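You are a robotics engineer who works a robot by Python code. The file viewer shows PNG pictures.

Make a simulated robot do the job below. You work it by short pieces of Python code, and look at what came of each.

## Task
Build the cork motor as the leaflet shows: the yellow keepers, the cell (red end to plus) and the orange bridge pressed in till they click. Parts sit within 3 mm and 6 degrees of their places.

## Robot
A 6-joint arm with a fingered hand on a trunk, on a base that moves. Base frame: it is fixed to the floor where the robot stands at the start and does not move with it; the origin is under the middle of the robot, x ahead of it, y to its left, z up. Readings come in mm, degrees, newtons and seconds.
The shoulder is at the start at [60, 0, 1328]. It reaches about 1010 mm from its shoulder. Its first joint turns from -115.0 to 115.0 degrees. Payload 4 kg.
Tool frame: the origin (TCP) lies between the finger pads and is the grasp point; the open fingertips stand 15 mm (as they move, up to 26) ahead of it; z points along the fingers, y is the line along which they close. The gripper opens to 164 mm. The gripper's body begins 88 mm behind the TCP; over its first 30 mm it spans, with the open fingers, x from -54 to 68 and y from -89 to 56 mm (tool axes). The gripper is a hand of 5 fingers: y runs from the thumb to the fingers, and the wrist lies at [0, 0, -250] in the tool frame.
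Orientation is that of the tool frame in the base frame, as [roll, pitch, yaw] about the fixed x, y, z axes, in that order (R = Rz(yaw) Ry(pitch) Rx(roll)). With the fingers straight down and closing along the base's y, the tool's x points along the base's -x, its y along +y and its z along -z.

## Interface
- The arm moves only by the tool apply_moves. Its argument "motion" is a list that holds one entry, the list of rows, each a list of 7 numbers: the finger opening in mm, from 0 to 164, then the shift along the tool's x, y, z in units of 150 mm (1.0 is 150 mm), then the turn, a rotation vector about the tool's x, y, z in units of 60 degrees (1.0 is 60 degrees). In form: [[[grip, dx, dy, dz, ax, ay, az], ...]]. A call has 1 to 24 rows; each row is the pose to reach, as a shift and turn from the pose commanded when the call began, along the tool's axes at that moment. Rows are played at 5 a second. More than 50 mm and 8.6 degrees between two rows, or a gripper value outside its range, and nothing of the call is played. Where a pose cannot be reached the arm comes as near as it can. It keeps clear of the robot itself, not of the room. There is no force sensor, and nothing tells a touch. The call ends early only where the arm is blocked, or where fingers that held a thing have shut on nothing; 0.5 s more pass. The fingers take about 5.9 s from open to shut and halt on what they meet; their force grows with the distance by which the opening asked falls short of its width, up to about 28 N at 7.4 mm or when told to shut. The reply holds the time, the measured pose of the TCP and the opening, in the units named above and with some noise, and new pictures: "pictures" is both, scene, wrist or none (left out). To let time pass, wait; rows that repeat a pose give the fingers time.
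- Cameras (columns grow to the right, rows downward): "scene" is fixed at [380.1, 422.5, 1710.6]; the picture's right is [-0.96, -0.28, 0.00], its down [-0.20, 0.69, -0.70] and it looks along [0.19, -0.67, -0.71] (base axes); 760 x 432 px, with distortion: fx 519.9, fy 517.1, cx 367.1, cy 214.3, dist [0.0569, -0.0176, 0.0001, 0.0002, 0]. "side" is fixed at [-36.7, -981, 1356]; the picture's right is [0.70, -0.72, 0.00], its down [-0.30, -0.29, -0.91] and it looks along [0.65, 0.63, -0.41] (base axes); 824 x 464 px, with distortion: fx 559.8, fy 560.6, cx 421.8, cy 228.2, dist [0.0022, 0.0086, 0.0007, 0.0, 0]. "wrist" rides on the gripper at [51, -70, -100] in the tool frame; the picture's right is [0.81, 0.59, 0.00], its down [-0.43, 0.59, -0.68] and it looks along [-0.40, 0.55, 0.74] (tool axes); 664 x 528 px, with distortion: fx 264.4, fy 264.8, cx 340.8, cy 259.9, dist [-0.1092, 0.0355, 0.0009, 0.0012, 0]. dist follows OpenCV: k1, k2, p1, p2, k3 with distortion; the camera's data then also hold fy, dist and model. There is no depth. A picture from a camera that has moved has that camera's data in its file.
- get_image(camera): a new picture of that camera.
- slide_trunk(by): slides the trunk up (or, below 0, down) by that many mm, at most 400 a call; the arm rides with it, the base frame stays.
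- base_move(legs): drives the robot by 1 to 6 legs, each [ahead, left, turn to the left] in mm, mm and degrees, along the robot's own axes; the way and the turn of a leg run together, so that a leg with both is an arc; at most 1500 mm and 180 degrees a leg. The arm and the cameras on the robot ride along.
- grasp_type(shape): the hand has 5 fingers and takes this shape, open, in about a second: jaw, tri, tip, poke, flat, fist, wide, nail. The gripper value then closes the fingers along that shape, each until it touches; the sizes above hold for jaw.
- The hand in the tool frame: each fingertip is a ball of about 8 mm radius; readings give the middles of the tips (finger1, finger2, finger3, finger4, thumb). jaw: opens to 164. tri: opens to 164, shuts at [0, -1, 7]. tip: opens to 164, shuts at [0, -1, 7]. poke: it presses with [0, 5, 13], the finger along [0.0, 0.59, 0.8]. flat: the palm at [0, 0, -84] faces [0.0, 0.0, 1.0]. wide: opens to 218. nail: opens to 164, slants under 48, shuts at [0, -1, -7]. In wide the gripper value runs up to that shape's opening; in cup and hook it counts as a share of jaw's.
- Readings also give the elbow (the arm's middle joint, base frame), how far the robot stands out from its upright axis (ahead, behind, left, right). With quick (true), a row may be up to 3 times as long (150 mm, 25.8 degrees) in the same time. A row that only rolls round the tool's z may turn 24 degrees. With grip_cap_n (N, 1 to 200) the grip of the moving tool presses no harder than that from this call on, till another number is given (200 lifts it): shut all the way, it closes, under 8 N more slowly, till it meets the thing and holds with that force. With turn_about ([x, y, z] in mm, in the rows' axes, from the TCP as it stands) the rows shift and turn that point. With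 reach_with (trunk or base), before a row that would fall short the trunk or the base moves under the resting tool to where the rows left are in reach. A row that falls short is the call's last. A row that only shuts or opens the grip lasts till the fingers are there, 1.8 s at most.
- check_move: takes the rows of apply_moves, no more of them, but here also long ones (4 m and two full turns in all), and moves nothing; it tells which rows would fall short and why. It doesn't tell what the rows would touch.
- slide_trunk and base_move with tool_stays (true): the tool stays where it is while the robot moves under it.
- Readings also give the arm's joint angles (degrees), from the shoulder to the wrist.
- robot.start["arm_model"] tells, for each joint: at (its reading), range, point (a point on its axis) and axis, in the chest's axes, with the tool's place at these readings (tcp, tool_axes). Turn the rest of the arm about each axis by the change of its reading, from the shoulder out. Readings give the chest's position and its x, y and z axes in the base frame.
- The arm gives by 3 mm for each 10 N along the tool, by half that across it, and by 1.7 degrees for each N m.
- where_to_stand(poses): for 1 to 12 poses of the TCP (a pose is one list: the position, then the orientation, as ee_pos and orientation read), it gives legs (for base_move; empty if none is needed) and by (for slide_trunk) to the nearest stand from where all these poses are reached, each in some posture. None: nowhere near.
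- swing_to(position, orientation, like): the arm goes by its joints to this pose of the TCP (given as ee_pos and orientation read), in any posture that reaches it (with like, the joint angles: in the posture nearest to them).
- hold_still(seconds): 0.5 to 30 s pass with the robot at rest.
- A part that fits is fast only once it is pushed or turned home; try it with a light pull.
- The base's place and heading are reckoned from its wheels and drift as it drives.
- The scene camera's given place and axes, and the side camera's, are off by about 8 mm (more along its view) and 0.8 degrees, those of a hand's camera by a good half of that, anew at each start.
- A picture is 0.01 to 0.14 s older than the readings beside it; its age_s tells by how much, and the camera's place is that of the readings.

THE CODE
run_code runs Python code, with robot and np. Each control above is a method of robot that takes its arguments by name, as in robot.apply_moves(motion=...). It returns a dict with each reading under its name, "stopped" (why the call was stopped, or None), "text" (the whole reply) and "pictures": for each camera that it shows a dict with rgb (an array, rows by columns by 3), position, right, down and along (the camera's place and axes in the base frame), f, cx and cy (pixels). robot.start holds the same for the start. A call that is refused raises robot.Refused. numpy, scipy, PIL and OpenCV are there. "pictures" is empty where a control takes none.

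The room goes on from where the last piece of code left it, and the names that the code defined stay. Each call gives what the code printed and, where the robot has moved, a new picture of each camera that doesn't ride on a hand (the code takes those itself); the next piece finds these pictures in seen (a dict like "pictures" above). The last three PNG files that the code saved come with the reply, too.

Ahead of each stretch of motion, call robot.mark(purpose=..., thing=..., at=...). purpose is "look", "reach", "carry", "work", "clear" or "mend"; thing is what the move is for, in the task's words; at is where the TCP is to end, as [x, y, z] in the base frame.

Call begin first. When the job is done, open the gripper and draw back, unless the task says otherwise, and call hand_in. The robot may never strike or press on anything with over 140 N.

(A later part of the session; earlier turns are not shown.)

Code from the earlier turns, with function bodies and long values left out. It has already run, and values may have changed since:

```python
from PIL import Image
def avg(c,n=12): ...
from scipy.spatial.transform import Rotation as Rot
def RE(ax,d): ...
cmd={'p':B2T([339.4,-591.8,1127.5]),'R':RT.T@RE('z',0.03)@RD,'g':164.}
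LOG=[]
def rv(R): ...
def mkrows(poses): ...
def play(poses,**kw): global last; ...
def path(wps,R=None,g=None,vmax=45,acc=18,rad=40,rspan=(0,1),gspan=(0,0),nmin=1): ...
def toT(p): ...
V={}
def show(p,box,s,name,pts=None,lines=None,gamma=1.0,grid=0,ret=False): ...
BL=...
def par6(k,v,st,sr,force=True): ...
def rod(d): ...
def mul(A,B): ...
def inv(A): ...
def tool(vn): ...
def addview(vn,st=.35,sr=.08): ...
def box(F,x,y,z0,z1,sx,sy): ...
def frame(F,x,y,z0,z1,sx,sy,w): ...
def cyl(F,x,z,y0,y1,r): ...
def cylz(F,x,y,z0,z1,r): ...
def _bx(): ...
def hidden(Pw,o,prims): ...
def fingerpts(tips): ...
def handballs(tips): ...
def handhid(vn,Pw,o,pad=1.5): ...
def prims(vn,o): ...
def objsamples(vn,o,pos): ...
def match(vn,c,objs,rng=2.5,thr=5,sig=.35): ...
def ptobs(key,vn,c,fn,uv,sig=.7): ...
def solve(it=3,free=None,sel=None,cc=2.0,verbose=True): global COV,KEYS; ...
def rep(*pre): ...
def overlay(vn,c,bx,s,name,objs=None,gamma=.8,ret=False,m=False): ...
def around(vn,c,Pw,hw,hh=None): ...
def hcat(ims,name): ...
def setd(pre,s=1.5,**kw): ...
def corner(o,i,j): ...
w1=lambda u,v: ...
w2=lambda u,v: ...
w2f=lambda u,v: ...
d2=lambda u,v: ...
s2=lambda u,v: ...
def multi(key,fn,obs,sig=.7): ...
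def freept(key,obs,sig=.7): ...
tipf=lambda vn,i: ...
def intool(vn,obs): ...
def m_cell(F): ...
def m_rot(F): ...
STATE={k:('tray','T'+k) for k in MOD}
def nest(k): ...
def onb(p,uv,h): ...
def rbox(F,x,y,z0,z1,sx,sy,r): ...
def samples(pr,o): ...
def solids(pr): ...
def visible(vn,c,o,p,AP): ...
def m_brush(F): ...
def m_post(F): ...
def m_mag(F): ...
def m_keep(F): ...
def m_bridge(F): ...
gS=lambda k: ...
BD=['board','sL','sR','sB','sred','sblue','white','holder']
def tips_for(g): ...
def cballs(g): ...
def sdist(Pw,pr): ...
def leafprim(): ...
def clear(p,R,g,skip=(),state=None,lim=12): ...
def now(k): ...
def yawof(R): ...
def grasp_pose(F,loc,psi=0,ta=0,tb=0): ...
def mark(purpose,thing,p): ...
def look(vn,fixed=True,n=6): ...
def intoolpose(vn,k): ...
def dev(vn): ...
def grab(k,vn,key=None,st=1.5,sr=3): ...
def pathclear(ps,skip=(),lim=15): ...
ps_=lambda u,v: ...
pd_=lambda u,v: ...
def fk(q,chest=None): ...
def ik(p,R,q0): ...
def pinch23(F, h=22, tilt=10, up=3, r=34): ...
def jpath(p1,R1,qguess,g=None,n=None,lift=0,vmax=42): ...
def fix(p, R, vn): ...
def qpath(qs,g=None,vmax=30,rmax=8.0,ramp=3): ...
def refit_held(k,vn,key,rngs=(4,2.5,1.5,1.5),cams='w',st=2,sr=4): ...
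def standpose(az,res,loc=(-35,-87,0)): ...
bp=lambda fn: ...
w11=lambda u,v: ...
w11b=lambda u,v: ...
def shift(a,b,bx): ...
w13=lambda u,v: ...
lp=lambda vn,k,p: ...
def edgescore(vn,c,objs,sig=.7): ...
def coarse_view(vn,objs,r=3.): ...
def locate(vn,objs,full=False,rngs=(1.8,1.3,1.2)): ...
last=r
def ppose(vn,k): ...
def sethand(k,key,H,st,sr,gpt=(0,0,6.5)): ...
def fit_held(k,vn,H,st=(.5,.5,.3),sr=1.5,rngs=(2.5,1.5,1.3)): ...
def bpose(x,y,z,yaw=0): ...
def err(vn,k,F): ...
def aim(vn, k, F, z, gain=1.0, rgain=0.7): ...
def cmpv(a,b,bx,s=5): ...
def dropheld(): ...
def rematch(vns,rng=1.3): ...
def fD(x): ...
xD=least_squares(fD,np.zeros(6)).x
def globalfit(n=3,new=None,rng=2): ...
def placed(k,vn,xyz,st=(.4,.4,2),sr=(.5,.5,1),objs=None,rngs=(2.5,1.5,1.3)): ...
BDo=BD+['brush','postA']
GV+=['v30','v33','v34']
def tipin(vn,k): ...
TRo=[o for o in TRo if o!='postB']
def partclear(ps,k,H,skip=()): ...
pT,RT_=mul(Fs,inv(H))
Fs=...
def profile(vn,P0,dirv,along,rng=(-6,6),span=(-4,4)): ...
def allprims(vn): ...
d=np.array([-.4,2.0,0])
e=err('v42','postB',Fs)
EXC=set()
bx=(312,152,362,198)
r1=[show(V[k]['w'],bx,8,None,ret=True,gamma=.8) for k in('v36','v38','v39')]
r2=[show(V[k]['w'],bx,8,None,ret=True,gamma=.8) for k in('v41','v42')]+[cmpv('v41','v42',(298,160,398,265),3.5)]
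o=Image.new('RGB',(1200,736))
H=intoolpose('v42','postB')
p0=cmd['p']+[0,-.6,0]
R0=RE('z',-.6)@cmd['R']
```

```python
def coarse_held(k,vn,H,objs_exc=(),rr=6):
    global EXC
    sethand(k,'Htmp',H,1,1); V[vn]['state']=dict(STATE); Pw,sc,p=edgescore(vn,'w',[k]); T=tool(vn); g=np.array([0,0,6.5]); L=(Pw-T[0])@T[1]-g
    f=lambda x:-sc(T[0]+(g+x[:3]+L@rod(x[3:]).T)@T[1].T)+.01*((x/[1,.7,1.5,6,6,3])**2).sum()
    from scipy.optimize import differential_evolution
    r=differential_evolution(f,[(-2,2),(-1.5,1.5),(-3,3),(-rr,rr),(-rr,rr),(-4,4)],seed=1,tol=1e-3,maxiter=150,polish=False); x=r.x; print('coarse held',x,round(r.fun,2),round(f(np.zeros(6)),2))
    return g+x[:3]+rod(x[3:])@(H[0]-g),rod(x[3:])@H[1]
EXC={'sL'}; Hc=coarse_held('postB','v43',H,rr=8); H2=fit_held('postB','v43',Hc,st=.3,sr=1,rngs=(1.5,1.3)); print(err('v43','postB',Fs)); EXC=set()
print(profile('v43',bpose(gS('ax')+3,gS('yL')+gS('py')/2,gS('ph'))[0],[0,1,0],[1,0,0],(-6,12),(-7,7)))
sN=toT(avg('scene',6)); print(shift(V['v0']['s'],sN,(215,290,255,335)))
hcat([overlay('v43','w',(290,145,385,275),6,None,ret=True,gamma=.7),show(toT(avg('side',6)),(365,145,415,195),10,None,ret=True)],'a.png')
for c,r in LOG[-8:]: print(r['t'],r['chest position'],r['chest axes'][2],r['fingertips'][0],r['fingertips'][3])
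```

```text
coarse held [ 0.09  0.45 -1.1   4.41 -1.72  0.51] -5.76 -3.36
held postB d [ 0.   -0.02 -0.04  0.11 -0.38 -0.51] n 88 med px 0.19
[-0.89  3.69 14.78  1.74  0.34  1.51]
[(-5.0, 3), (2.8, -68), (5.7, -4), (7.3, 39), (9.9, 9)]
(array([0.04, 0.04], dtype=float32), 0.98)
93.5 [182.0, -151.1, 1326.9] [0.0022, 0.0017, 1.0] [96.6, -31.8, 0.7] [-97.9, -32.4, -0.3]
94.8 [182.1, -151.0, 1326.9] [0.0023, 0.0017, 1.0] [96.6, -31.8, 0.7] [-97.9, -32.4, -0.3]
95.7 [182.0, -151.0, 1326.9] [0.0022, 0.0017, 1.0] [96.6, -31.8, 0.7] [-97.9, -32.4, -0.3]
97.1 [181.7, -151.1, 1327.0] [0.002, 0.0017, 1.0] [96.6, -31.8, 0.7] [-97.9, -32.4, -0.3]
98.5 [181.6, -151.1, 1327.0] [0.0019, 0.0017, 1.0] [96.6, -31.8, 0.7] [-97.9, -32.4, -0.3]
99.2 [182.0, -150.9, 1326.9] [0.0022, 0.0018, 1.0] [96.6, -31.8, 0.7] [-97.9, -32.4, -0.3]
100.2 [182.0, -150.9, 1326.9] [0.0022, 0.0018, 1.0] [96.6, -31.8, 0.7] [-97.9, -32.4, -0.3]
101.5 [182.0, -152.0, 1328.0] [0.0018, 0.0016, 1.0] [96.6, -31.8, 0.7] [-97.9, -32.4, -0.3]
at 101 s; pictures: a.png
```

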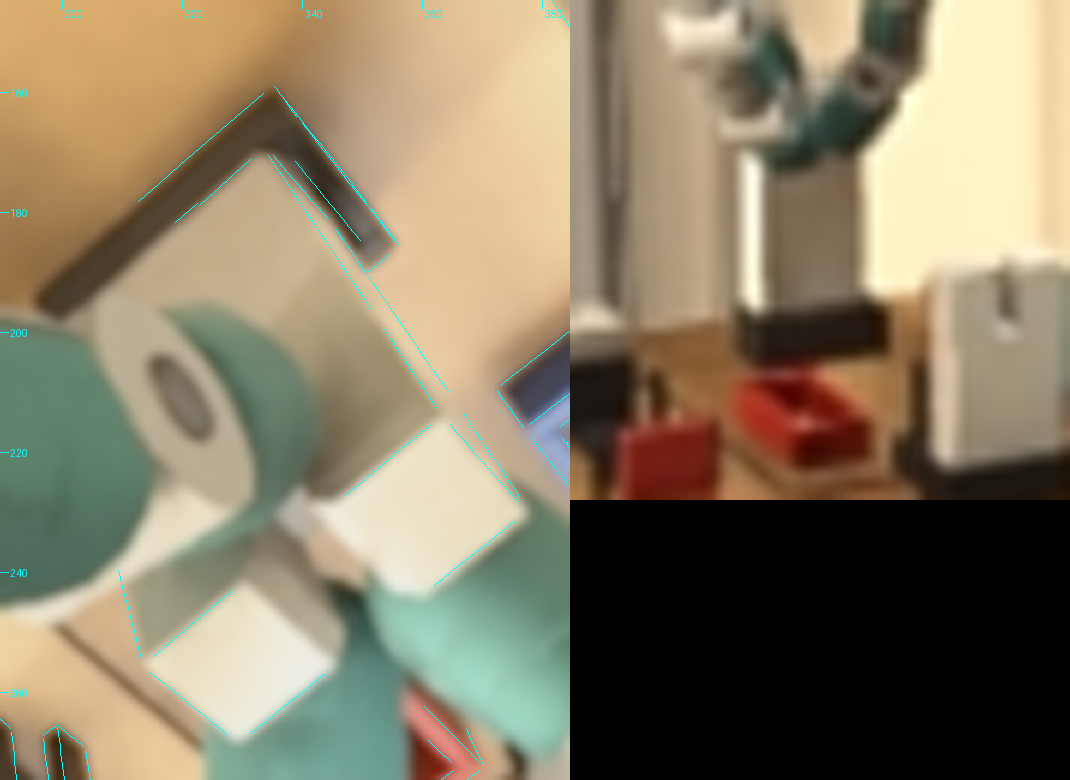

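```python
def jac(q):
    p,R=fk(q); J=[]
    for i in (0,1,3,4,5,6):
        q2=np.array(q,float); q2[i]+=.01; p2,R2=fk(q2); J.append(np.r_[p2-p,rv(R2@R.T)]/.01)
    return np.array(J).T
qp=None
for i in list(range(20,44)):
    vn='v%d'%i; v=V[vn]; q=ik(v['cmd']['p'],v['cmd']['R'],v['q'])[0]; d=dev(vn)-(xD if i<27 else 0); dq=np.linalg.solve(jac(q),d)
    print(vn,'dev',d[:3].round(1),'qerr',dq,'dq',None if qp is None else (q-qp)[[0,1,3,4,5,6]].round(1)); qp=q
```

```text
v20 dev [-0.6  0.8  0. ] qerr [-0.1   0.01 -0.03  0.03  0.07  0.04] dq None
v21 dev [-0.5  0.5 -0.1] qerr [-0.1   0.06 -0.11 -0.16  0.21  0.25] dq [-0.1  6.8 -3.3 -0.4 -3.5  0.8]
v22 dev [-0.3  0.4 -0.2] qerr [-0.07  0.11 -0.23 -0.04  0.37  0.35] dq [-0.  0. -0. -0.  0.  0.]
v23 dev [-0.9  1.  -0.2] qerr [-0.04 -0.09  0.24  0.33 -0.32 -0.35] dq [ -0.9   6.6 -17.7   2.   11.2   0.3]
v24 dev [-0.9  0.8 -0.5] qerr [-0.05  0.07 -0.05  0.23  0.09 -0.25] dq [ 0.3  0.4 -0.6  0.7  0.6 -0.4]
v25 dev [-0.1  0.9 -1.4] qerr [-0.07  0.29 -0.35  0.05  0.2  -0.17] dq [-0.3  0.1  0.5 -1.3 -1.4  1.4]
v26 dev [-0.6  0.7  0.2] qerr [-0.08  0.02 -0.09  0.03  0.21 -0.13] dq [-0.   0.5 -0.2 -0.  -0.3  0. ]
v27 dev [ 1.   0.5 -2.2] qerr [-0.01  0.36 -0.25  0.74 -0.12 -0.75] dq [ 50.6 -16.2  28.5  17.3 -19.3 -66.3]
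v28 dev [ 0.   0.5 -0.3] qerr [-0.07  0.06 -0.11 -0.43  0.17  0.57] dq [ 0.   2.7 -1.2  1.3 -1.4 -1.9]
v29 dev [ 0.2  0.1 -0.3] qerr [-0.05  0.09 -0.16 -0.44  0.17  0.54] dq [-0.   0.3 -0.3  0.  -0.1 -0. ]
v30 dev [ 1.1  0.3 -0.2] qerr [ 0.08  0.1  -0.15  0.23 -0.1  -0.16] dq [-50.4   2.4 -13.1 -28.6  11.   76.6]
v31 dev [0.4 0.6 1. ] qerr [-0.01 -0.14  0.12  0.02 -0.19 -0.01] dq [-0.2  0.6 -0.1 -1.  -0.3  0.7]
v32 dev [0.1 0.1 0.3] qerr [ 0.   -0.11  0.21 -0.1  -0.32  0.1 ] dq [ 0.1  0.8 -0.4 -0.2 -0.4  0.1]
v33 dev [0.5 0.1 0.7] qerr [ 0.06 -0.13  0.16  0.12 -0.31 -0.14] dq [-0.   0.7 -0.4 -0.2 -0.3  0.2]
v34 dev [ 0.8  0.3 -0.1] qerr [-0.11  0.15 -0.38 -0.52  0.42  0.63] dq [ 67.2   3.5  -4.9  29.7   2.7 -92.7]
v35 dev [-0.4  0.7 -1. ] qerr [-0.17 -0.02  0.23 -0.56 -0.4   0.58] dq [ 0.   0.3 -0.1  0.1 -0.2 -0.2]
v36 dev [-0.3  2.5  2.2] qerr [-0.12 -0.06 -0.28  0.35  0.32 -0.29] dq [-76.8   3.5 -13.6 -29.5  10.7 102.6]
v37 dev [-0.1  1.2  0.2] qerr [-0.15  0.15 -0.32 -0.23  0.32  0.69] dq [ 0.2  0.6 -0.2 -0.5 -0.4 -0.4]
v38 dev [0.8 0.6 0.5] qerr [-0.03  0.1  -0.3  -0.1   0.23  0.4 ] dq [ 0.2 -0.5  0.9  1.1 -1.3 -1.9]
v39 dev [0.3 0.5 2.2] qerr [-0.09 -0.2   0.05 -0.31  0.14  0.42] dq [-0.7  0.7 -0.4 -2.9  0.4  3. ]
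v40 dev [0.2 0.8 3.1] qerr [-0.11 -0.31  0.11 -0.28  0.16  0.41] dq [-0.1  0.3 -0.3 -0.   0.   0.1]
v41 dev [-0.   0.2 -0.7] qerr [-0.08  0.1  -0.06 -0.3  -0.01  0.41] dq [ 0.  -0.7  0.4  0.1  0.3 -0.1]
v42 dev [-0.3  0.8  0.6] qerr [-0.1  -0.03 -0.03 -0.13  0.07  0.32] dq [-0.2  0.1 -0.3  0.   0.2  0.1]
v43 dev [0.8 0.9 3.2] qerr [-0.1  -0.23 -0.07 -0.3   0.27  0.27] dq [ 0.   0.8 -0.4 -0.2 -0.2  0.8]
at 101 s; pictures: none, as the robot has not moved
```

```python
p0=cmd['p'].copy(); R0=cmd['R']; mark('mend','white post',pT)
play([(p0+[0,0,z],R0,8) for z in (2,4.5,6.5)]); look('v44',False); locate('v44',BDo)
EXC={'sL'}; Hc=coarse_held('postB','v44',H2,rr=4); H=fit_held('postB','v44',Hc,st=.2,sr=1,rngs=(1.5,1.3)); print(err('v44','postB',Fs),tipin('v44','postB')); EXC=set()
hcat([overlay('v44','w',(290,145,385,275),5,None,ret=True,gamma=.7),cmpv('v43','v44',(290,145,385,275),5)],'a.png')
```

```text
t 102.3 stopped None cmd [829.22 362.12 943.06] meas-cmd [0.64 0.43 1.04] [-0.09  0.04  0.26] open 11.2
  tips [[8.2, 12.4, 6.6], [-9.2, 12.3, 7.2], [0.7, -12.5, 6.2]] q [-20.7, 64.7, 0.0, 69.5, -15.9, 37.6, 144.3] chestz 1327.4
v44 coarse [-0.48  1.57  0.53] n 286 med px 0.18 t [-0.54  1.17  0.13  0.02 -0.09 -0.16] dev [ 0.    1.22  0.9  -0.14 -0.   -0.03]
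coarse held [ 0.01 -0.82  0.66 -2.51  2.    0.86] -5.71 -3.52
held postB d [-0.02 -0.02 -0.08 -0.03 -0.35 -0.26] n 100 med px 0.28
[-0.3   2.66 18.3  -0.69 -1.06  0.38] [-1.01 -2.05 51.08]
at 102 s; pictures: scene, side, a.png
```

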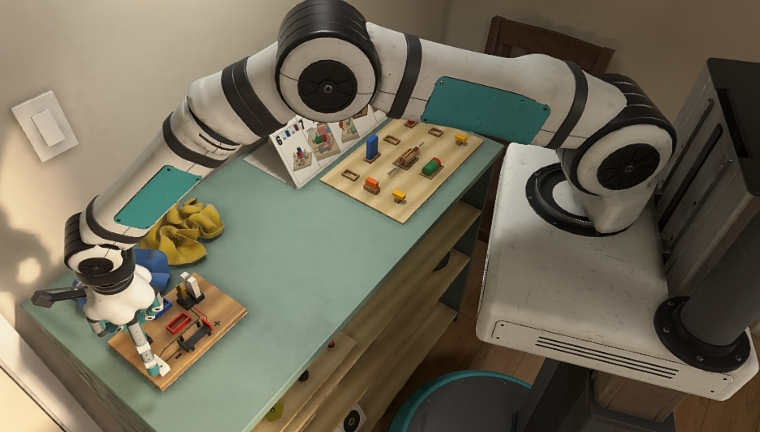

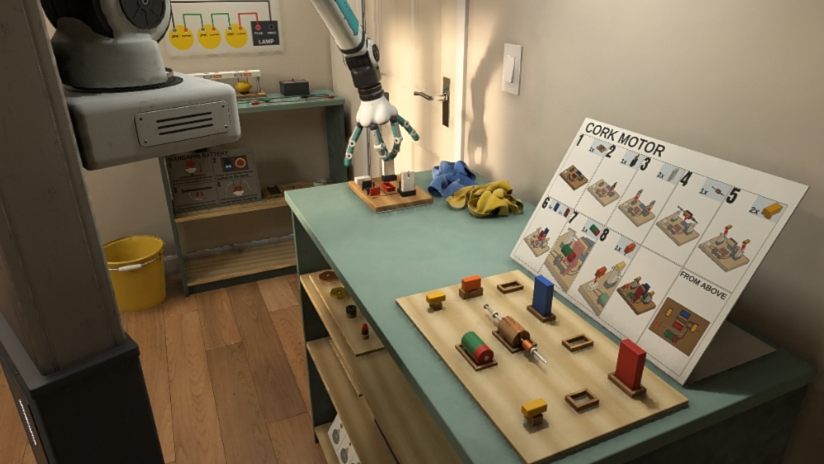

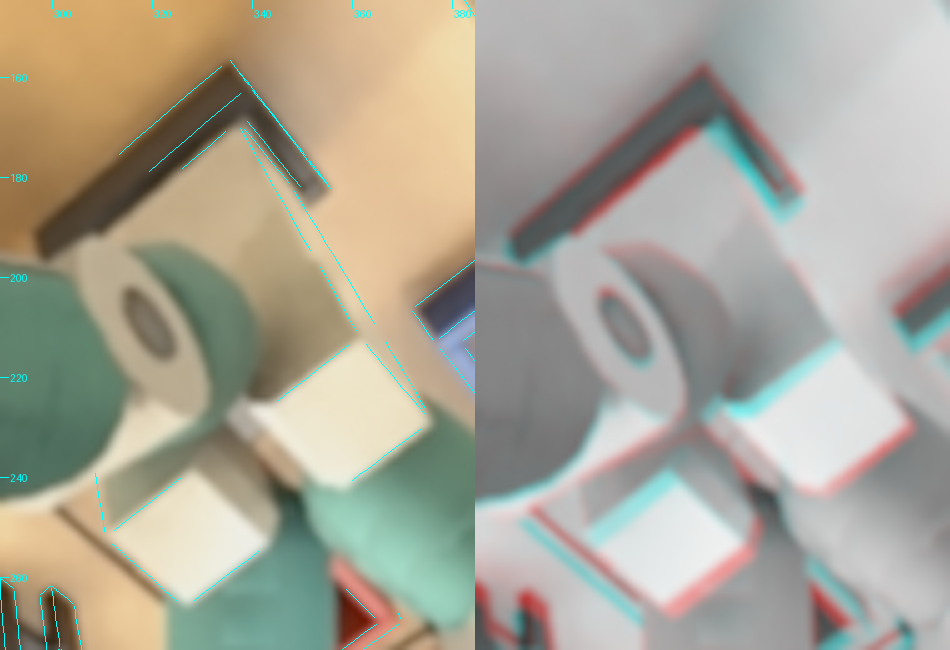

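```python
def cornerpose(Fs,sx,sy,cx,cy,off,z,tf,tx=7,ty=4):
    R=rod([-cy*tx*tf,cx*ty*tf,0]); c=np.array([cx*sx/2,cy*sy/2,0]); return mul(Fs,(c-[cx*off,cy*off,-z]-R@c,R))
def cmdfor(vn,H,F): return fix(*mul(F,inv(H)),vn)
V['v44']['state']['postB']=V['v41']['state']['postB']; H41=intoolpose('v44','postB'); H=((H[0]+H41[0])/2,Rot.from_matrix([H[1],H41[1]]).mean().as_matrix()); sethand('postB','Hm44',H,1,1)
pc,Rc=cmdfor('v44',H,cornerpose(Fs,30,12,1,1,.9,16,1))
ps=path([pc],Rc,nmin=4,acc=2); print(robot.check_move(motion=[mkrows(ps)])['text'][:40]); play(ps); look('v45',False); locate('v45',BDo)
print(err('v45','postB',cornerpose(Fs,30,12,1,1,.9,16,1)))
EXC={'sL'}; H=fit_held('postB','v45',H,st=.2,sr=1); EXC=set(); print(err('v45','postB',cornerpose(Fs,30,12,1,1,.9,16,1)))
hcat([overlay('v45','w',(290,145,385,275),5,None,ret=True,gamma=.7),cmpv('v41','v45',(290,145,385,275),5)],'a.png')
```

```text
every row is in reach
fingertips at the 
t 103.6 stopped None cmd [833.77 365.16 942.69] meas-cmd [ 0.29  0.43 -1.09] [ 0.08  0.01 -0.22] open 11.2
  tips [[8.2, 12.4, 6.6], [-9.2, 12.3, 7.2], [0.7, -12.5, 6.2]] q [-20.8, 70.8, 0.0, 56.9, -13.1, 51.2, 140.8] chestz 1327.4
v45 coarse [-0.5   1.14  0.89] n 251 med px 0.21 t [-0.64  0.81  0.89  0.08 -0.1   0.03] dev [-0.08  1.07  0.58  0.1  -0.09 -0.15]
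[ 0.01  0.13 -0.33  0.26 -0.07 -0.12]
held postB d [-0.06 -0.04  0.03  0.79 -0.24  0.34] n 101 med px 0.22
[-0.22  0.93 -0.34  1.1   0.15 -0.29]
at 104 s; pictures: scene, side, a.png
```

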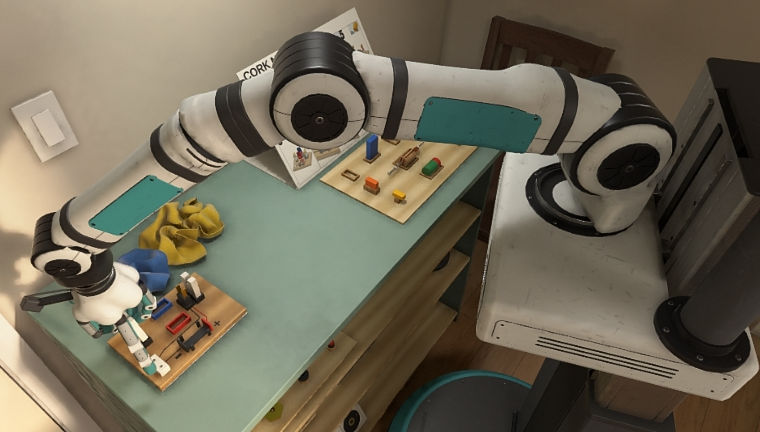

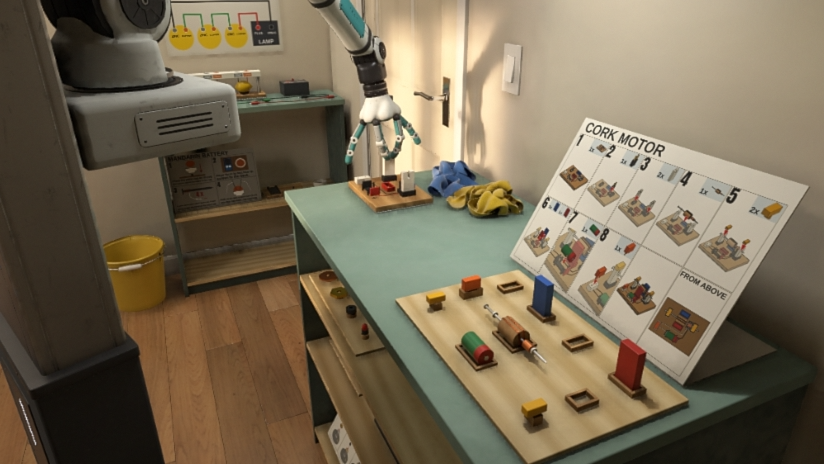

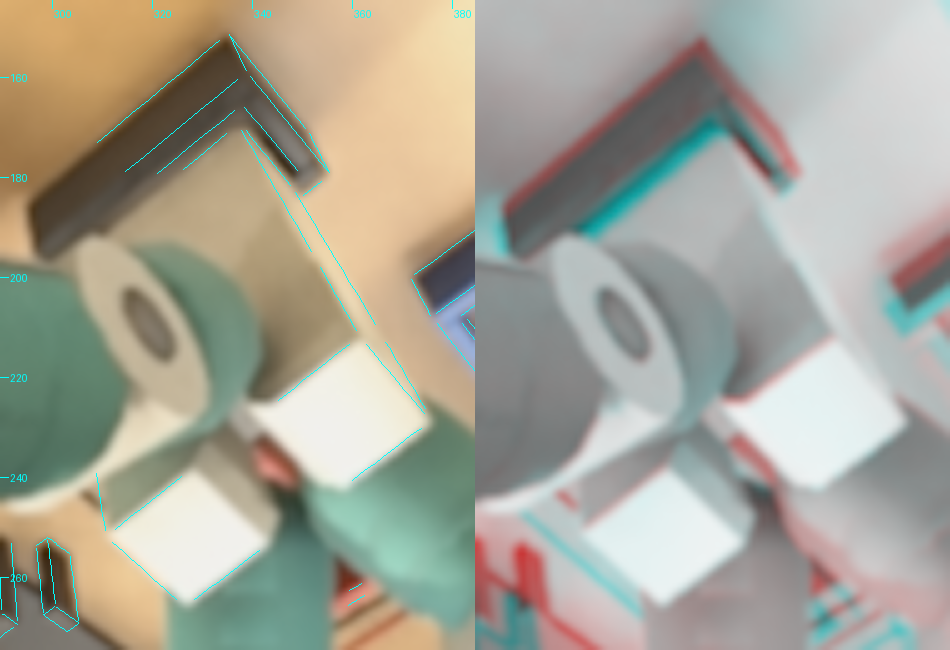

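```python
SEQ=[(1.0,1.0,1),(1.0,-.2,1),(.8,-.9,1),(.1,-1.2,1),(-.6,-1.5,1),(-.9,-2.3,.85),(-.8,-3.3,.6),(-.4,-4.5,.3),(0,-6,0)]
def tiltin(vn,H,Fs,sx,sy,cx,cy,rim,tx=7,ty=4):
    return [cmdfor(vn,H,cornerpose(Fs,sx,sy,cx,cy,o,rim+z,tf,tx,ty))+(cmd['g'],) for o,z,tf in SEQ]
mark('carry','white post',pT); ps=tiltin('v45',H,Fs,30,12,1,1,14)
play(ps[:7]); look('v46',False); locate('v46',BDo); print(err('v46','postB',Fs),(ps[6][0]-pT))
hcat([overlay('v46','w',(290,145,385,275),5,None,ret=True,gamma=.7),cmpv('v45','v46',(290,145,385,275),5)],'a.png')
```

```text
t 105.3 stopped None cmd [833.96 364.2  937.25] meas-cmd [-0.26  0.93  1.65] [-0.07  0.   -0.14] open 11.2
  tips [[8.2, 12.4, 6.6], [-9.2, 12.3, 7.2], [0.7, -12.5, 6.2]] q [-20.7, 69.3, 0.0, 60.6, -13.8, 46.8, 141.6] chestz 1327.4
v46 coarse [-0.07  0.75  1.02] n 238 med px 0.28 t [-0.34  0.47  0.75  0.02 -0.09  0.01] dev [-0.66  1.25  1.95 -0.06 -0.03 -0.15]
[ 0.19  0.85 13.16 -4.37  2.45 -0.  ] [3.22 3.55 9.84]
at 105 s; pictures: scene, side, a.png
```

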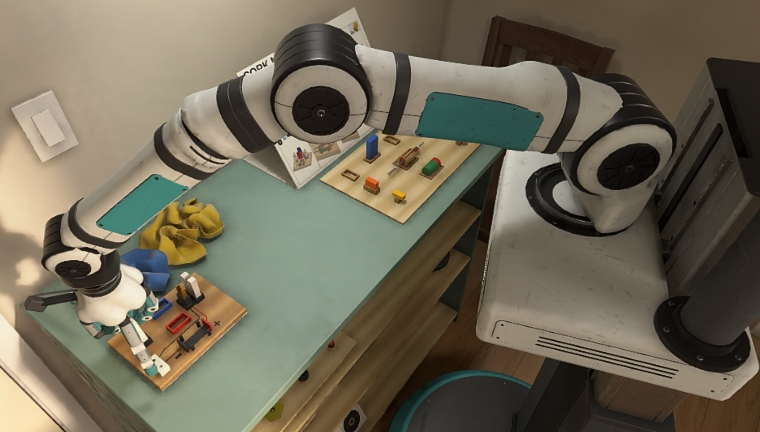

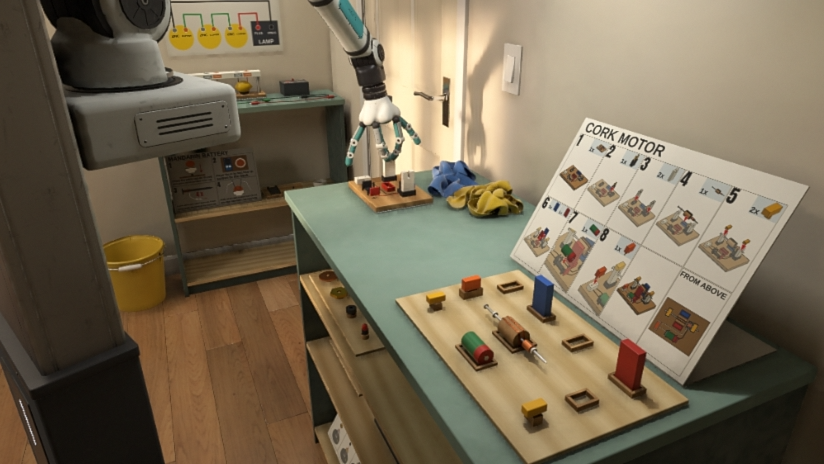

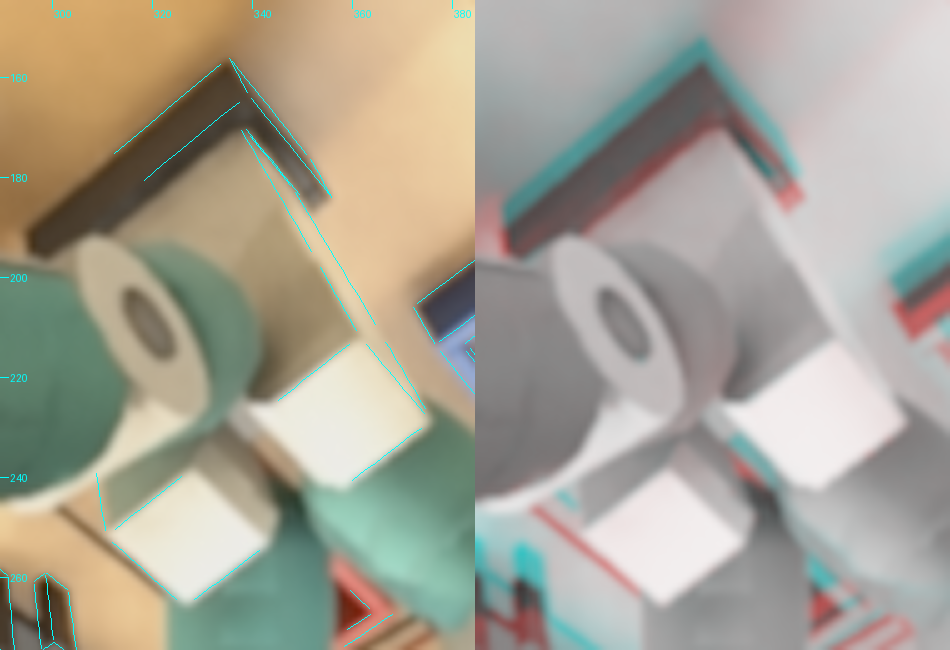

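```python
ps2=[cmdfor('v45',H,cornerpose(Fs,30,12,1,1,o,14+z,tf))+(8,) for o,z,tf in [(-.6,-4.2,.45),(-.3,-5.4,.22),(0,-7,0)]]
play([(p+[.4,-.1,0],R,g) for p,R,g in ps2]); look('v47',False); locate('v47',BDo); print(err('v47','postB',Fs))
hcat([overlay('v47','w',(290,145,385,275),4,None,ret=True,gamma=.7),cmpv('v45','v47',(290,145,385,275),4)],'a.png')
```

```text
t 106.3 stopped None cmd [831.11 359.06 932.43] meas-cmd [ 1.32 -0.04  0.57] [ 0.2   0.11 -0.27] open 11.2
  tips [[8.2, 12.4, 6.6], [-9.2, 12.3, 7.2], [0.7, -12.5, 6.2]] q [-19.8, 66.1, 0.0, 68.3, -13.5, 37.5, 142.3] chestz 1327.4
v47 coarse [-0.34  0.86  1.02] n 238 med px 0.17 t [-0.47  0.54  0.2  -0.   -0.07 -0.09] dev [ 0.63  0.82  1.16  0.08  0.08 -0.36]
[ 0.97 -0.39  7.57 -0.04  0.15 -0.22]
at 106 s; pictures: scene, side, a.png
```

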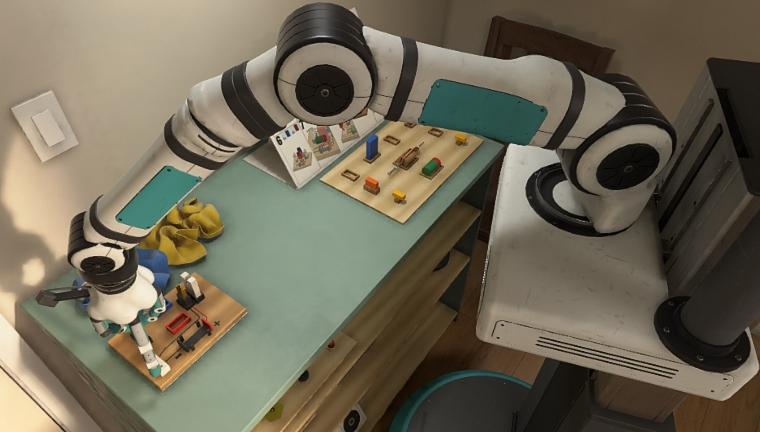

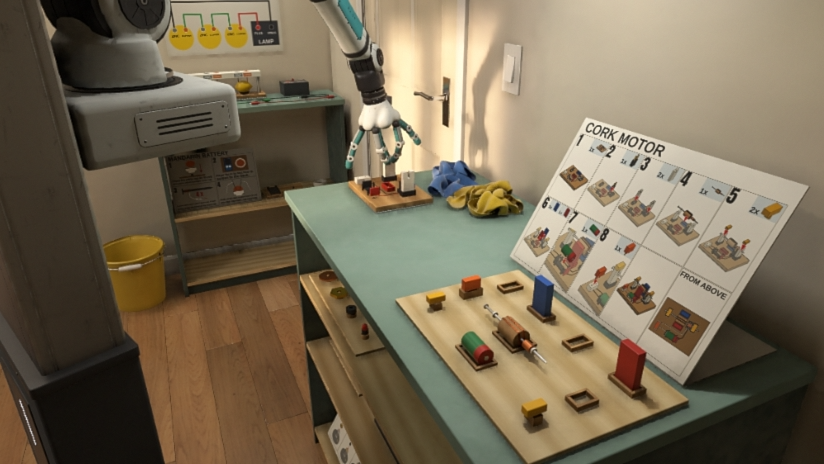

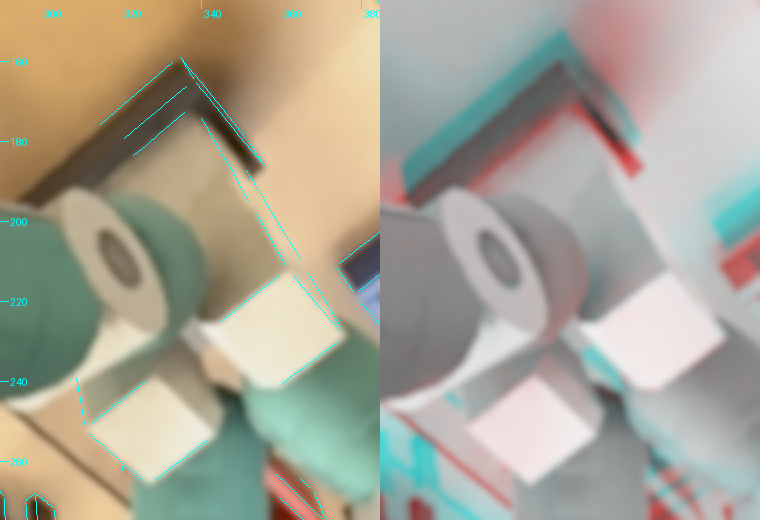

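```python
p1=cmd['p']+[-.7,.3,0]; R0=cmd['R']
play([(p1-[0,0,3],R0,8),(p1-[0,0,5.5],R0,8),(p1-[0,0,6.8],R0,8)]); mark('clear','white post',cmd['p']); play([(cmd['p'],R0,26)])
placed('postB','v48',(gS('ax'),gS('yL'),0)); overlay('v48','w',(280,130,410,280),4,'a.png',gamma=.7)
BDo=BD+['brush','postA','postB']; rep('drot','Trotor')
gp,gR=grasp_pose(now('rotor'),(2.3,0,-1),-90,0,0); print(gp,clear(gp,gR,46,lim=20),clear(gp,gR,32))
```

```text
t 107.1 stopped None cmd [830.41 359.36 925.63] meas-cmd [ 0.59 -1.39  1.87] [ 0.01  0.22 -0.21] open 11.3
  tips [[8.2, 12.4, 6.6], [-7.8, 11.4, 6.0], [0.7, -12.5, 6.2]] q [-19.9, 66.8, 0.0, 67.9, -13.6, 37.2, 142.4] chestz 1327.4
t 108.5 stopped None cmd [830.41 359.36 925.63] meas-cmd [ 0.5  -1.43  1.77] [ 0.01  0.22 -0.21] open 25.7
  tips [[12.0, 17.4, 7.1], [-11.8, 16.2, 7.2], [0.2, -21.0, 7.8]] q [-19.9, 66.8, 0.0, 67.9, -13.7, 37.2, 142.5] chestz 1327.4
v48 coarse [-0.22  1.38  0.62] n 343 med px 0.21 t [-0.33  1.17  0.28  0.04 -0.16 -0.1 ] dev [ 0.53  0.41  1.2   0.04  0.06 -0.34]
BpostB x=25.60(0.14) y=61.12(0.29) z=0.74(0.28) rx=-0.77(0.27) ry=0.42(0.15) rz=0.16(0.26)
drot r=14.72(0.00) l=43.21(0.00) sr=1.35(0.00) s0=-80.03(0.00) s1=78.90(0.00) cr=5.40(0.00) c0=-46.89(0.00) c1=-30.58(0.00) kr=5.63(0.00) k0=-50.22(0.00) k1=48.99(0.00) kw=1.35(0.00)
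Trotor x=-9.93(0.00) y=10.28(0.00) z=15.11(0.00) rz=-0.24(0.00)
[ 734.89 -361.68  878.52] [('blue', 12.4, (1, 'k1')), ('k1', 12.0, (0, 2)), ('cell', 6.7, (4, 'k2')), ('rotor', 4.2, (1, 2)), ('tray', 5.5, (2, 2)), ('ncell', 15.8, (4, 2)), ('nrotor', 4.7, (2, 2)), ('table', 12.9, (1, 2))] [('k1', 12.0, (0, 2)), ('rotor', -1.5, (4, 2)), ('tray', 5.5, (2, 2)), ('nrotor', 1.9, (2, 2))]
at 109 s; pictures: scene, side, a.png
```

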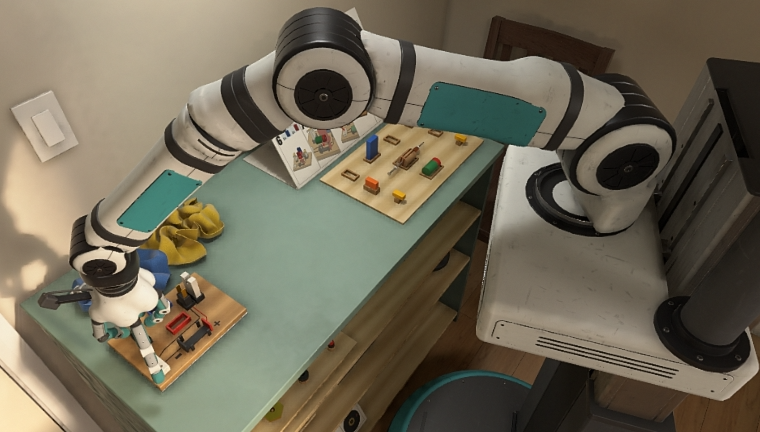

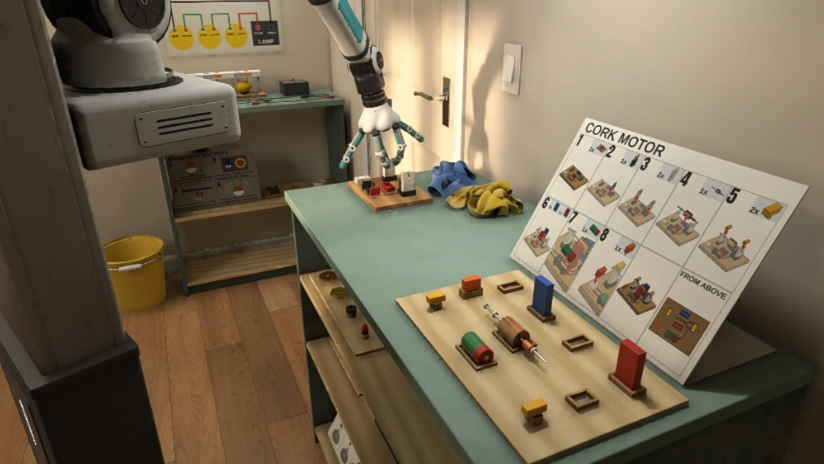

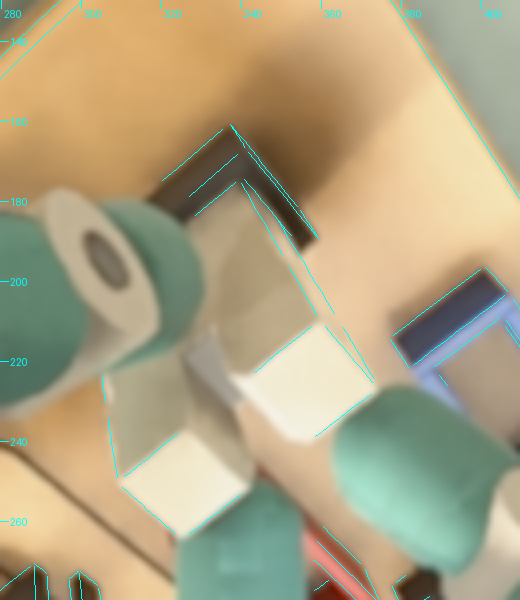

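```python
par6('BpostB',[gS('ax'),gS('yL'),0,0,0,0],[.4,.4,0],[0,0,1]); match('v48','w',['postB'],2); solve(2,free=lambda x:x.startswith('BpostB.'),verbose=False); rep('BpostB')
ps=path([cmd['p']+[0,0,55],gp+[0,0,95],gp+[0,0,30]],gR,g=46,vmax=48,acc=10,rad=[(30,60),(110,50)],rspan=(.08,.75))
pcq=pathclear(ps[1:]); print(len(ps),pcq); c=robot.check_move(motion=[mkrows(ps)])['text']; print(c[:30])
if c.startswith('every') and min([x[0] for x in pcq.values()]+[99])>5:
    mark('reach','cork rotor',gp); play(ps); look('v49',False); locate('v49',TRo+['table']); GV+=['v48','v49']; globalfit(3,'v49'); rep('he','drot','Trotor'); print(tipin('v49','rotor'))
    overlay('v49','w',(230,90,520,330),4.5,'a.png')
```

```text
BpostB x=25.83(0.04) y=61.46(0.05) rz=0.12(0.26)
22 {'postB': (14.2, (2, 2), 0)}
every row is in reach
fingerti
t 114.1 stopped None cmd [ 734.89 -361.68  908.52] meas-cmd [-1.47 -1.51 -1.32] [0.1  0.1  0.02] open 45.6
  tips [[18.2, 24.5, 7.9], [-18.3, 24.6, 6.5], [0.3, -30.6, 7.1]] q [53.6, 56.0, 0.0, 94.9, 0.2, 29.1, -32.8] chestz 1327.2
v49 coarse [0.53 0.72 0.01] n 506 med px 0.38 t [ 0.53  0.51 -0.39  0.05 -0.12  0.13] dev [-0.81 -0.07 -1.58  0.13 -0.12  0.1 ]
he x=-4.98(0.17) y=5.25(0.15) z=0.51(0.21) rx=-0.47(0.02) ry=0.36(0.02) rz=-0.30(0.03)
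drot r=14.66(0.05) l=43.33(0.14) sr=1.18(0.03) s0=-80.05(3.00) s1=79.11(0.15) cr=5.92(0.10) c0=-46.47(0.60) c1=-30.94(0.18) kr=4.24(0.42) k0=-50.02(3.00) k1=49.44(0.12) kw=1.47(0.09)
Trotor x=-9.85(0.07) y=10.16(0.10) z=15.01(0.07) rz=-0.37(0.05)
[ 1.52  0.11 27.78]
at 114 s; pictures: scene, side, a.png
```

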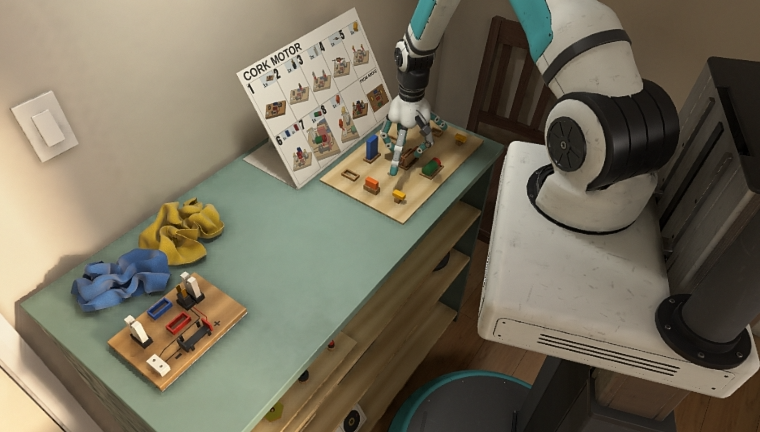

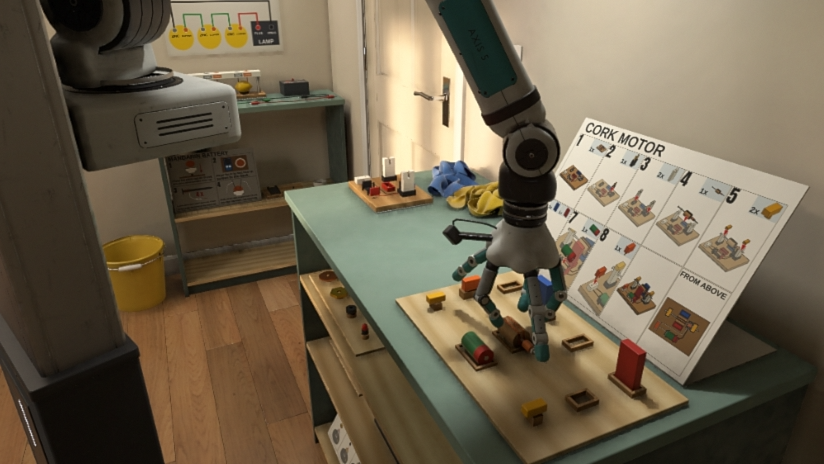

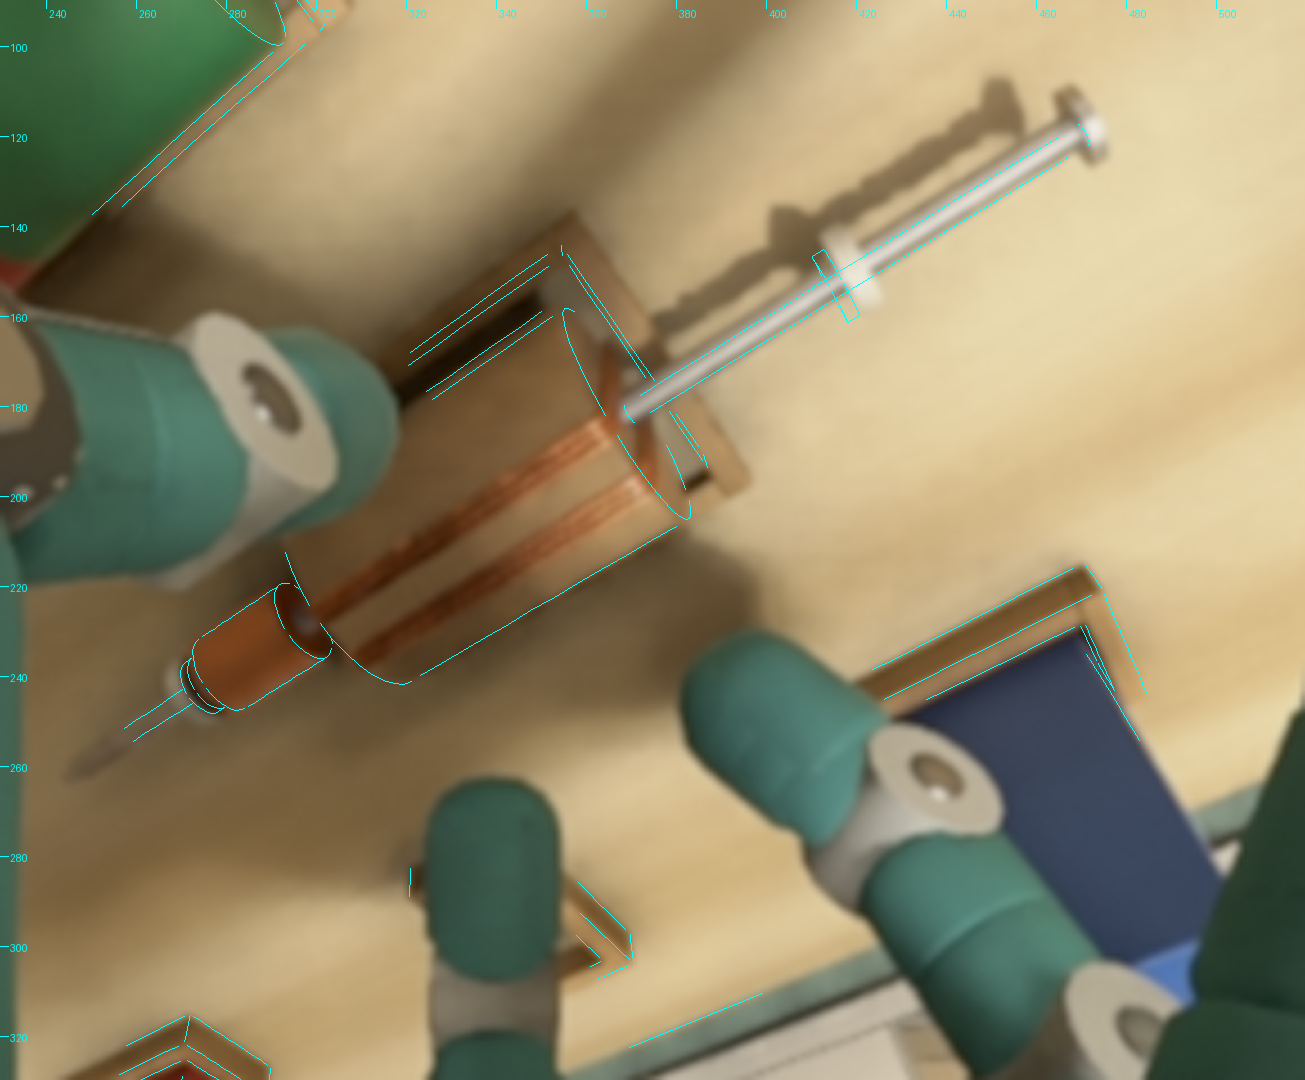

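```python
setd('drot',r=(14.8,.5),l=(43.5,.5),sr=(2,.03),s0=(-72,.01),s1=(79,.01),cr=(6,.5),c0=(-47,1),c1=(-31,1),kr=(4.5,.3),k0=(-52,1),k1=(52,1),kw=(3,.3))
setd('Nrotor',1,sx=34,sy=48,x=-10,y=10); setd('Ncell',1,sx=30,sy=54,x=-78,y=0)
for k in list(BL):
    if len(k)==3 and k[2] in('rotor','nrotor','ncell'): del BL[k]
globalfit(3,'v49'); rep('drot','Trotor','Nrotor','Ncell','dcell','Tcell')
gp,gR=grasp_pose(now('rotor'),(2.3,0,-1.5),-90,0,0); pc,Rc=fix(gp,gR,'v49'); pc=.6*pc+.4*gp
play(path([pc],Rc,g=42,vmax=10,acc=4)); look('v50',False); locate('v50',TRo+['table']); print(tipin('v50','rotor'))
overlay('v50','w',(220,90,520,330),4,'a.png')
```

```text
drot r=14.90(0.05) l=42.59(0.11) sr=1.90(0.02) s0=-72.00(0.01) s1=79.00(0.01) cr=6.00(0.11) c0=-47.18(0.28) c1=-30.74(0.17) kr=4.35(0.16) k0=-51.78(0.25) k1=51.80(0.07) kw=2.89(0.09)
Trotor x=-10.17(0.07) y=9.98(0.09) z=14.97(0.08) rz=-0.13(0.06)
Nrotor x=-9.25(0.10) y=10.48(0.11) sx=33.16(0.17) sy=47.63(0.18)
Ncell x=-77.91(0.07) y=0.37(0.09) sx=30.94(0.07) sy=53.61(0.13)
dcell r=12.76(0.04) l=49.05(0.16) red=13.20(0.18)
Tcell x=-77.90(0.07) y=0.55(0.10) z=13.03(0.09) rz=0.23(0.12)
t 115.6 stopped None cmd [ 735.06 -362.    879.19] meas-cmd [ 0.46  0.33 -0.79] [ 0.19  0.03 -0.04] open 41.9
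  tips [[17.5, 23.4, 6.9], [-17.2, 24.2, 5.8], [0.2, -28.4, 6.7]] q [53.5, 59.9, 0.0, 92.6, 0.3, 27.5, -32.7] chestz 1327.3
v50 coarse [ 0.66 -0.1  -1.08] n 563 med px 0.32 t [ 0.51  0.1  -0.61 -0.03 -0.12 -0.02] dev [ 0.51  0.42 -0.59  0.14 -0.16 -0.11]
[ 3.33  0.57 -0.67]
at 116 s; pictures: scene, side, a.png
```

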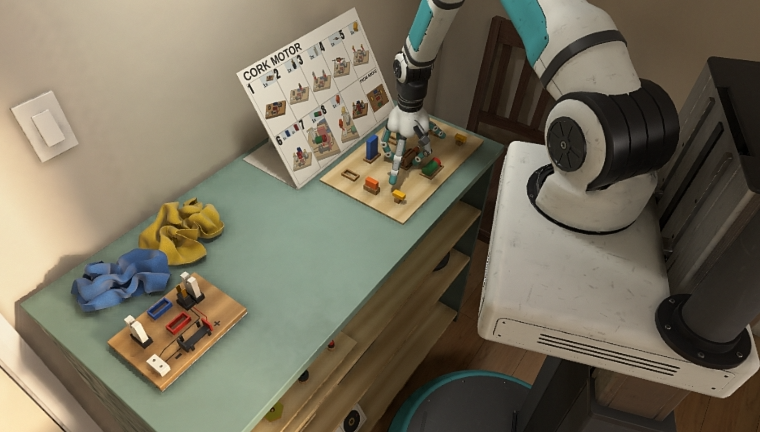

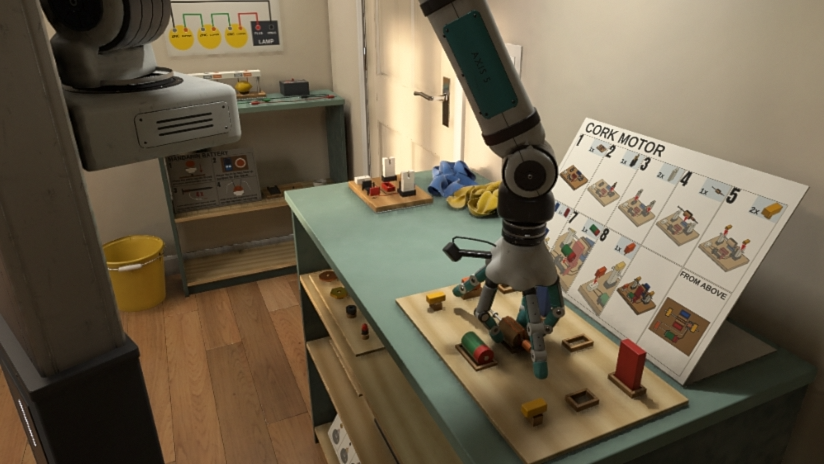

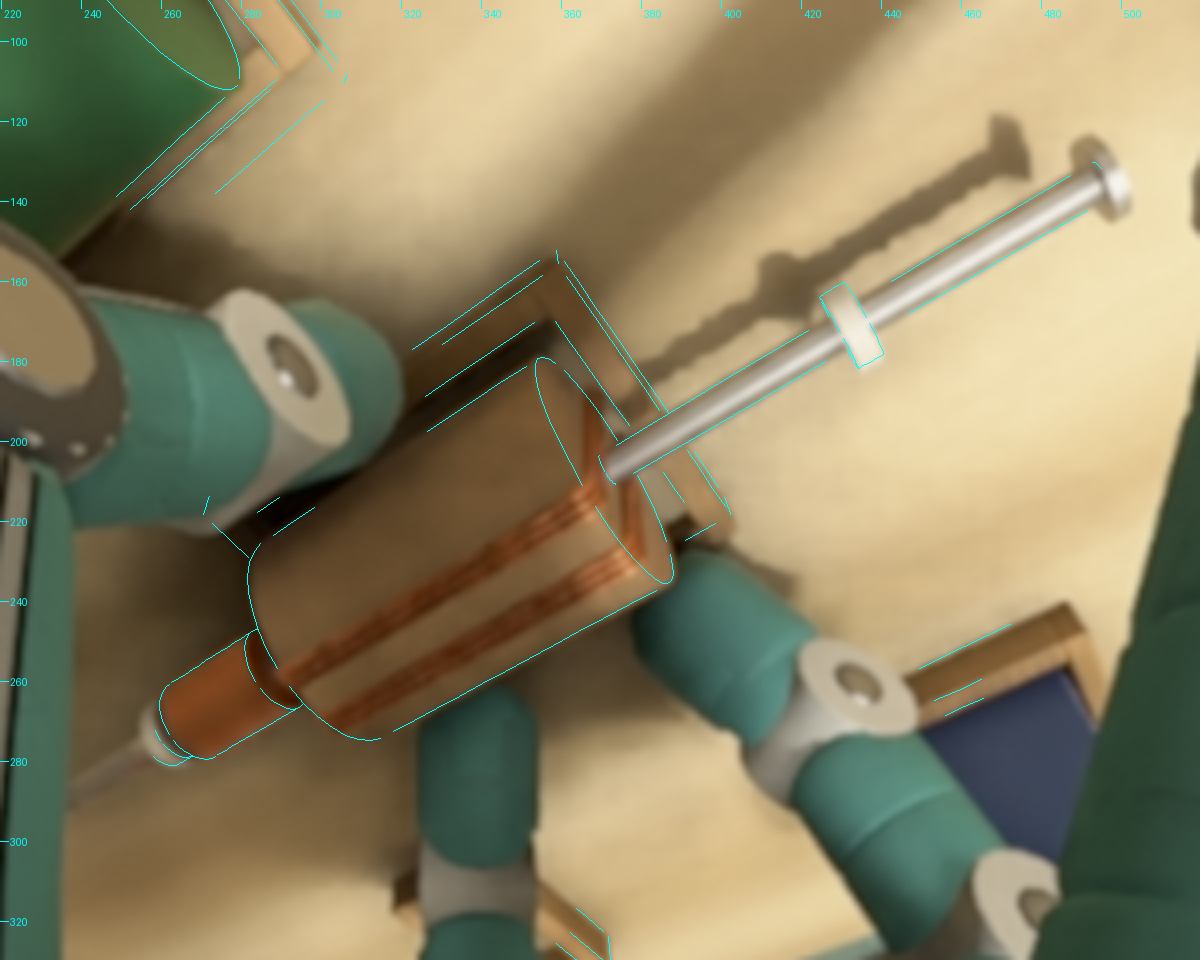

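```python
p1=cmd['p']+[-.8,-.4,-.6]
play([(p1,cmd['R'],40),(p1,cmd['R'],26)],grip_cap_n=4); look('v51',False); print(last['fingertips']); TRo=[o for o in TRo if o!='rotor']; locate('v51',TRo+['table'])
print(tipin('v51','rotor')); Hc=coarse_held('rotor','v51',intoolpose('v51','rotor'),rr=2); H=fit_held('rotor','v51',Hc,st=(.4,.4,.3),sr=[.01,.5,1],rngs=(1.5,1.3)); print(tipin('v51','rotor'))
overlay('v51','w',(220,100,520,310),3,'a.png')
```

```text
t 116.8 stopped None cmd [ 734.26 -362.4   878.59] meas-cmd [-0.38  1.73  0.91] [ 0.19  0.03 -0.04] open 36.9
  tips [[14.4, 19.1, 5.5], [-15.6, 21.5, 4.8], [0.4, -24.0, 5.7]] q [53.6, 59.9, 0.0, 92.8, 0.2, 27.3, -32.8] chestz 1327.2
[[101.2, -33.5, -1.2], [14.4, 19.1, 5.5], [-15.6, 21.5, 4.8], [-104.5, -33.8, -3.1], [0.4, -24.0, 5.7]]
v51 coarse [ 0.13 -1.2  -0.89] n 413 med px 0.32 t [ 0.08 -1.25 -1.05 -0.04  0.01 -0.05] dev [-0.13  0.77 -0.96  0.15 -0.07 -0.12]
[ 1.88  0.5  -1.63]
coarse held [-0.02 -0.45 -0.2  -1.94  0.5  -0.18] -3.9 -3.79
held rotor d [-0.09  0.21  0.12 -0.   -0.02 -0.2 ] n 148 med px 0.39
[ 2.12  0.62 -1.73]
at 117 s; pictures: scene, side, a.png
```

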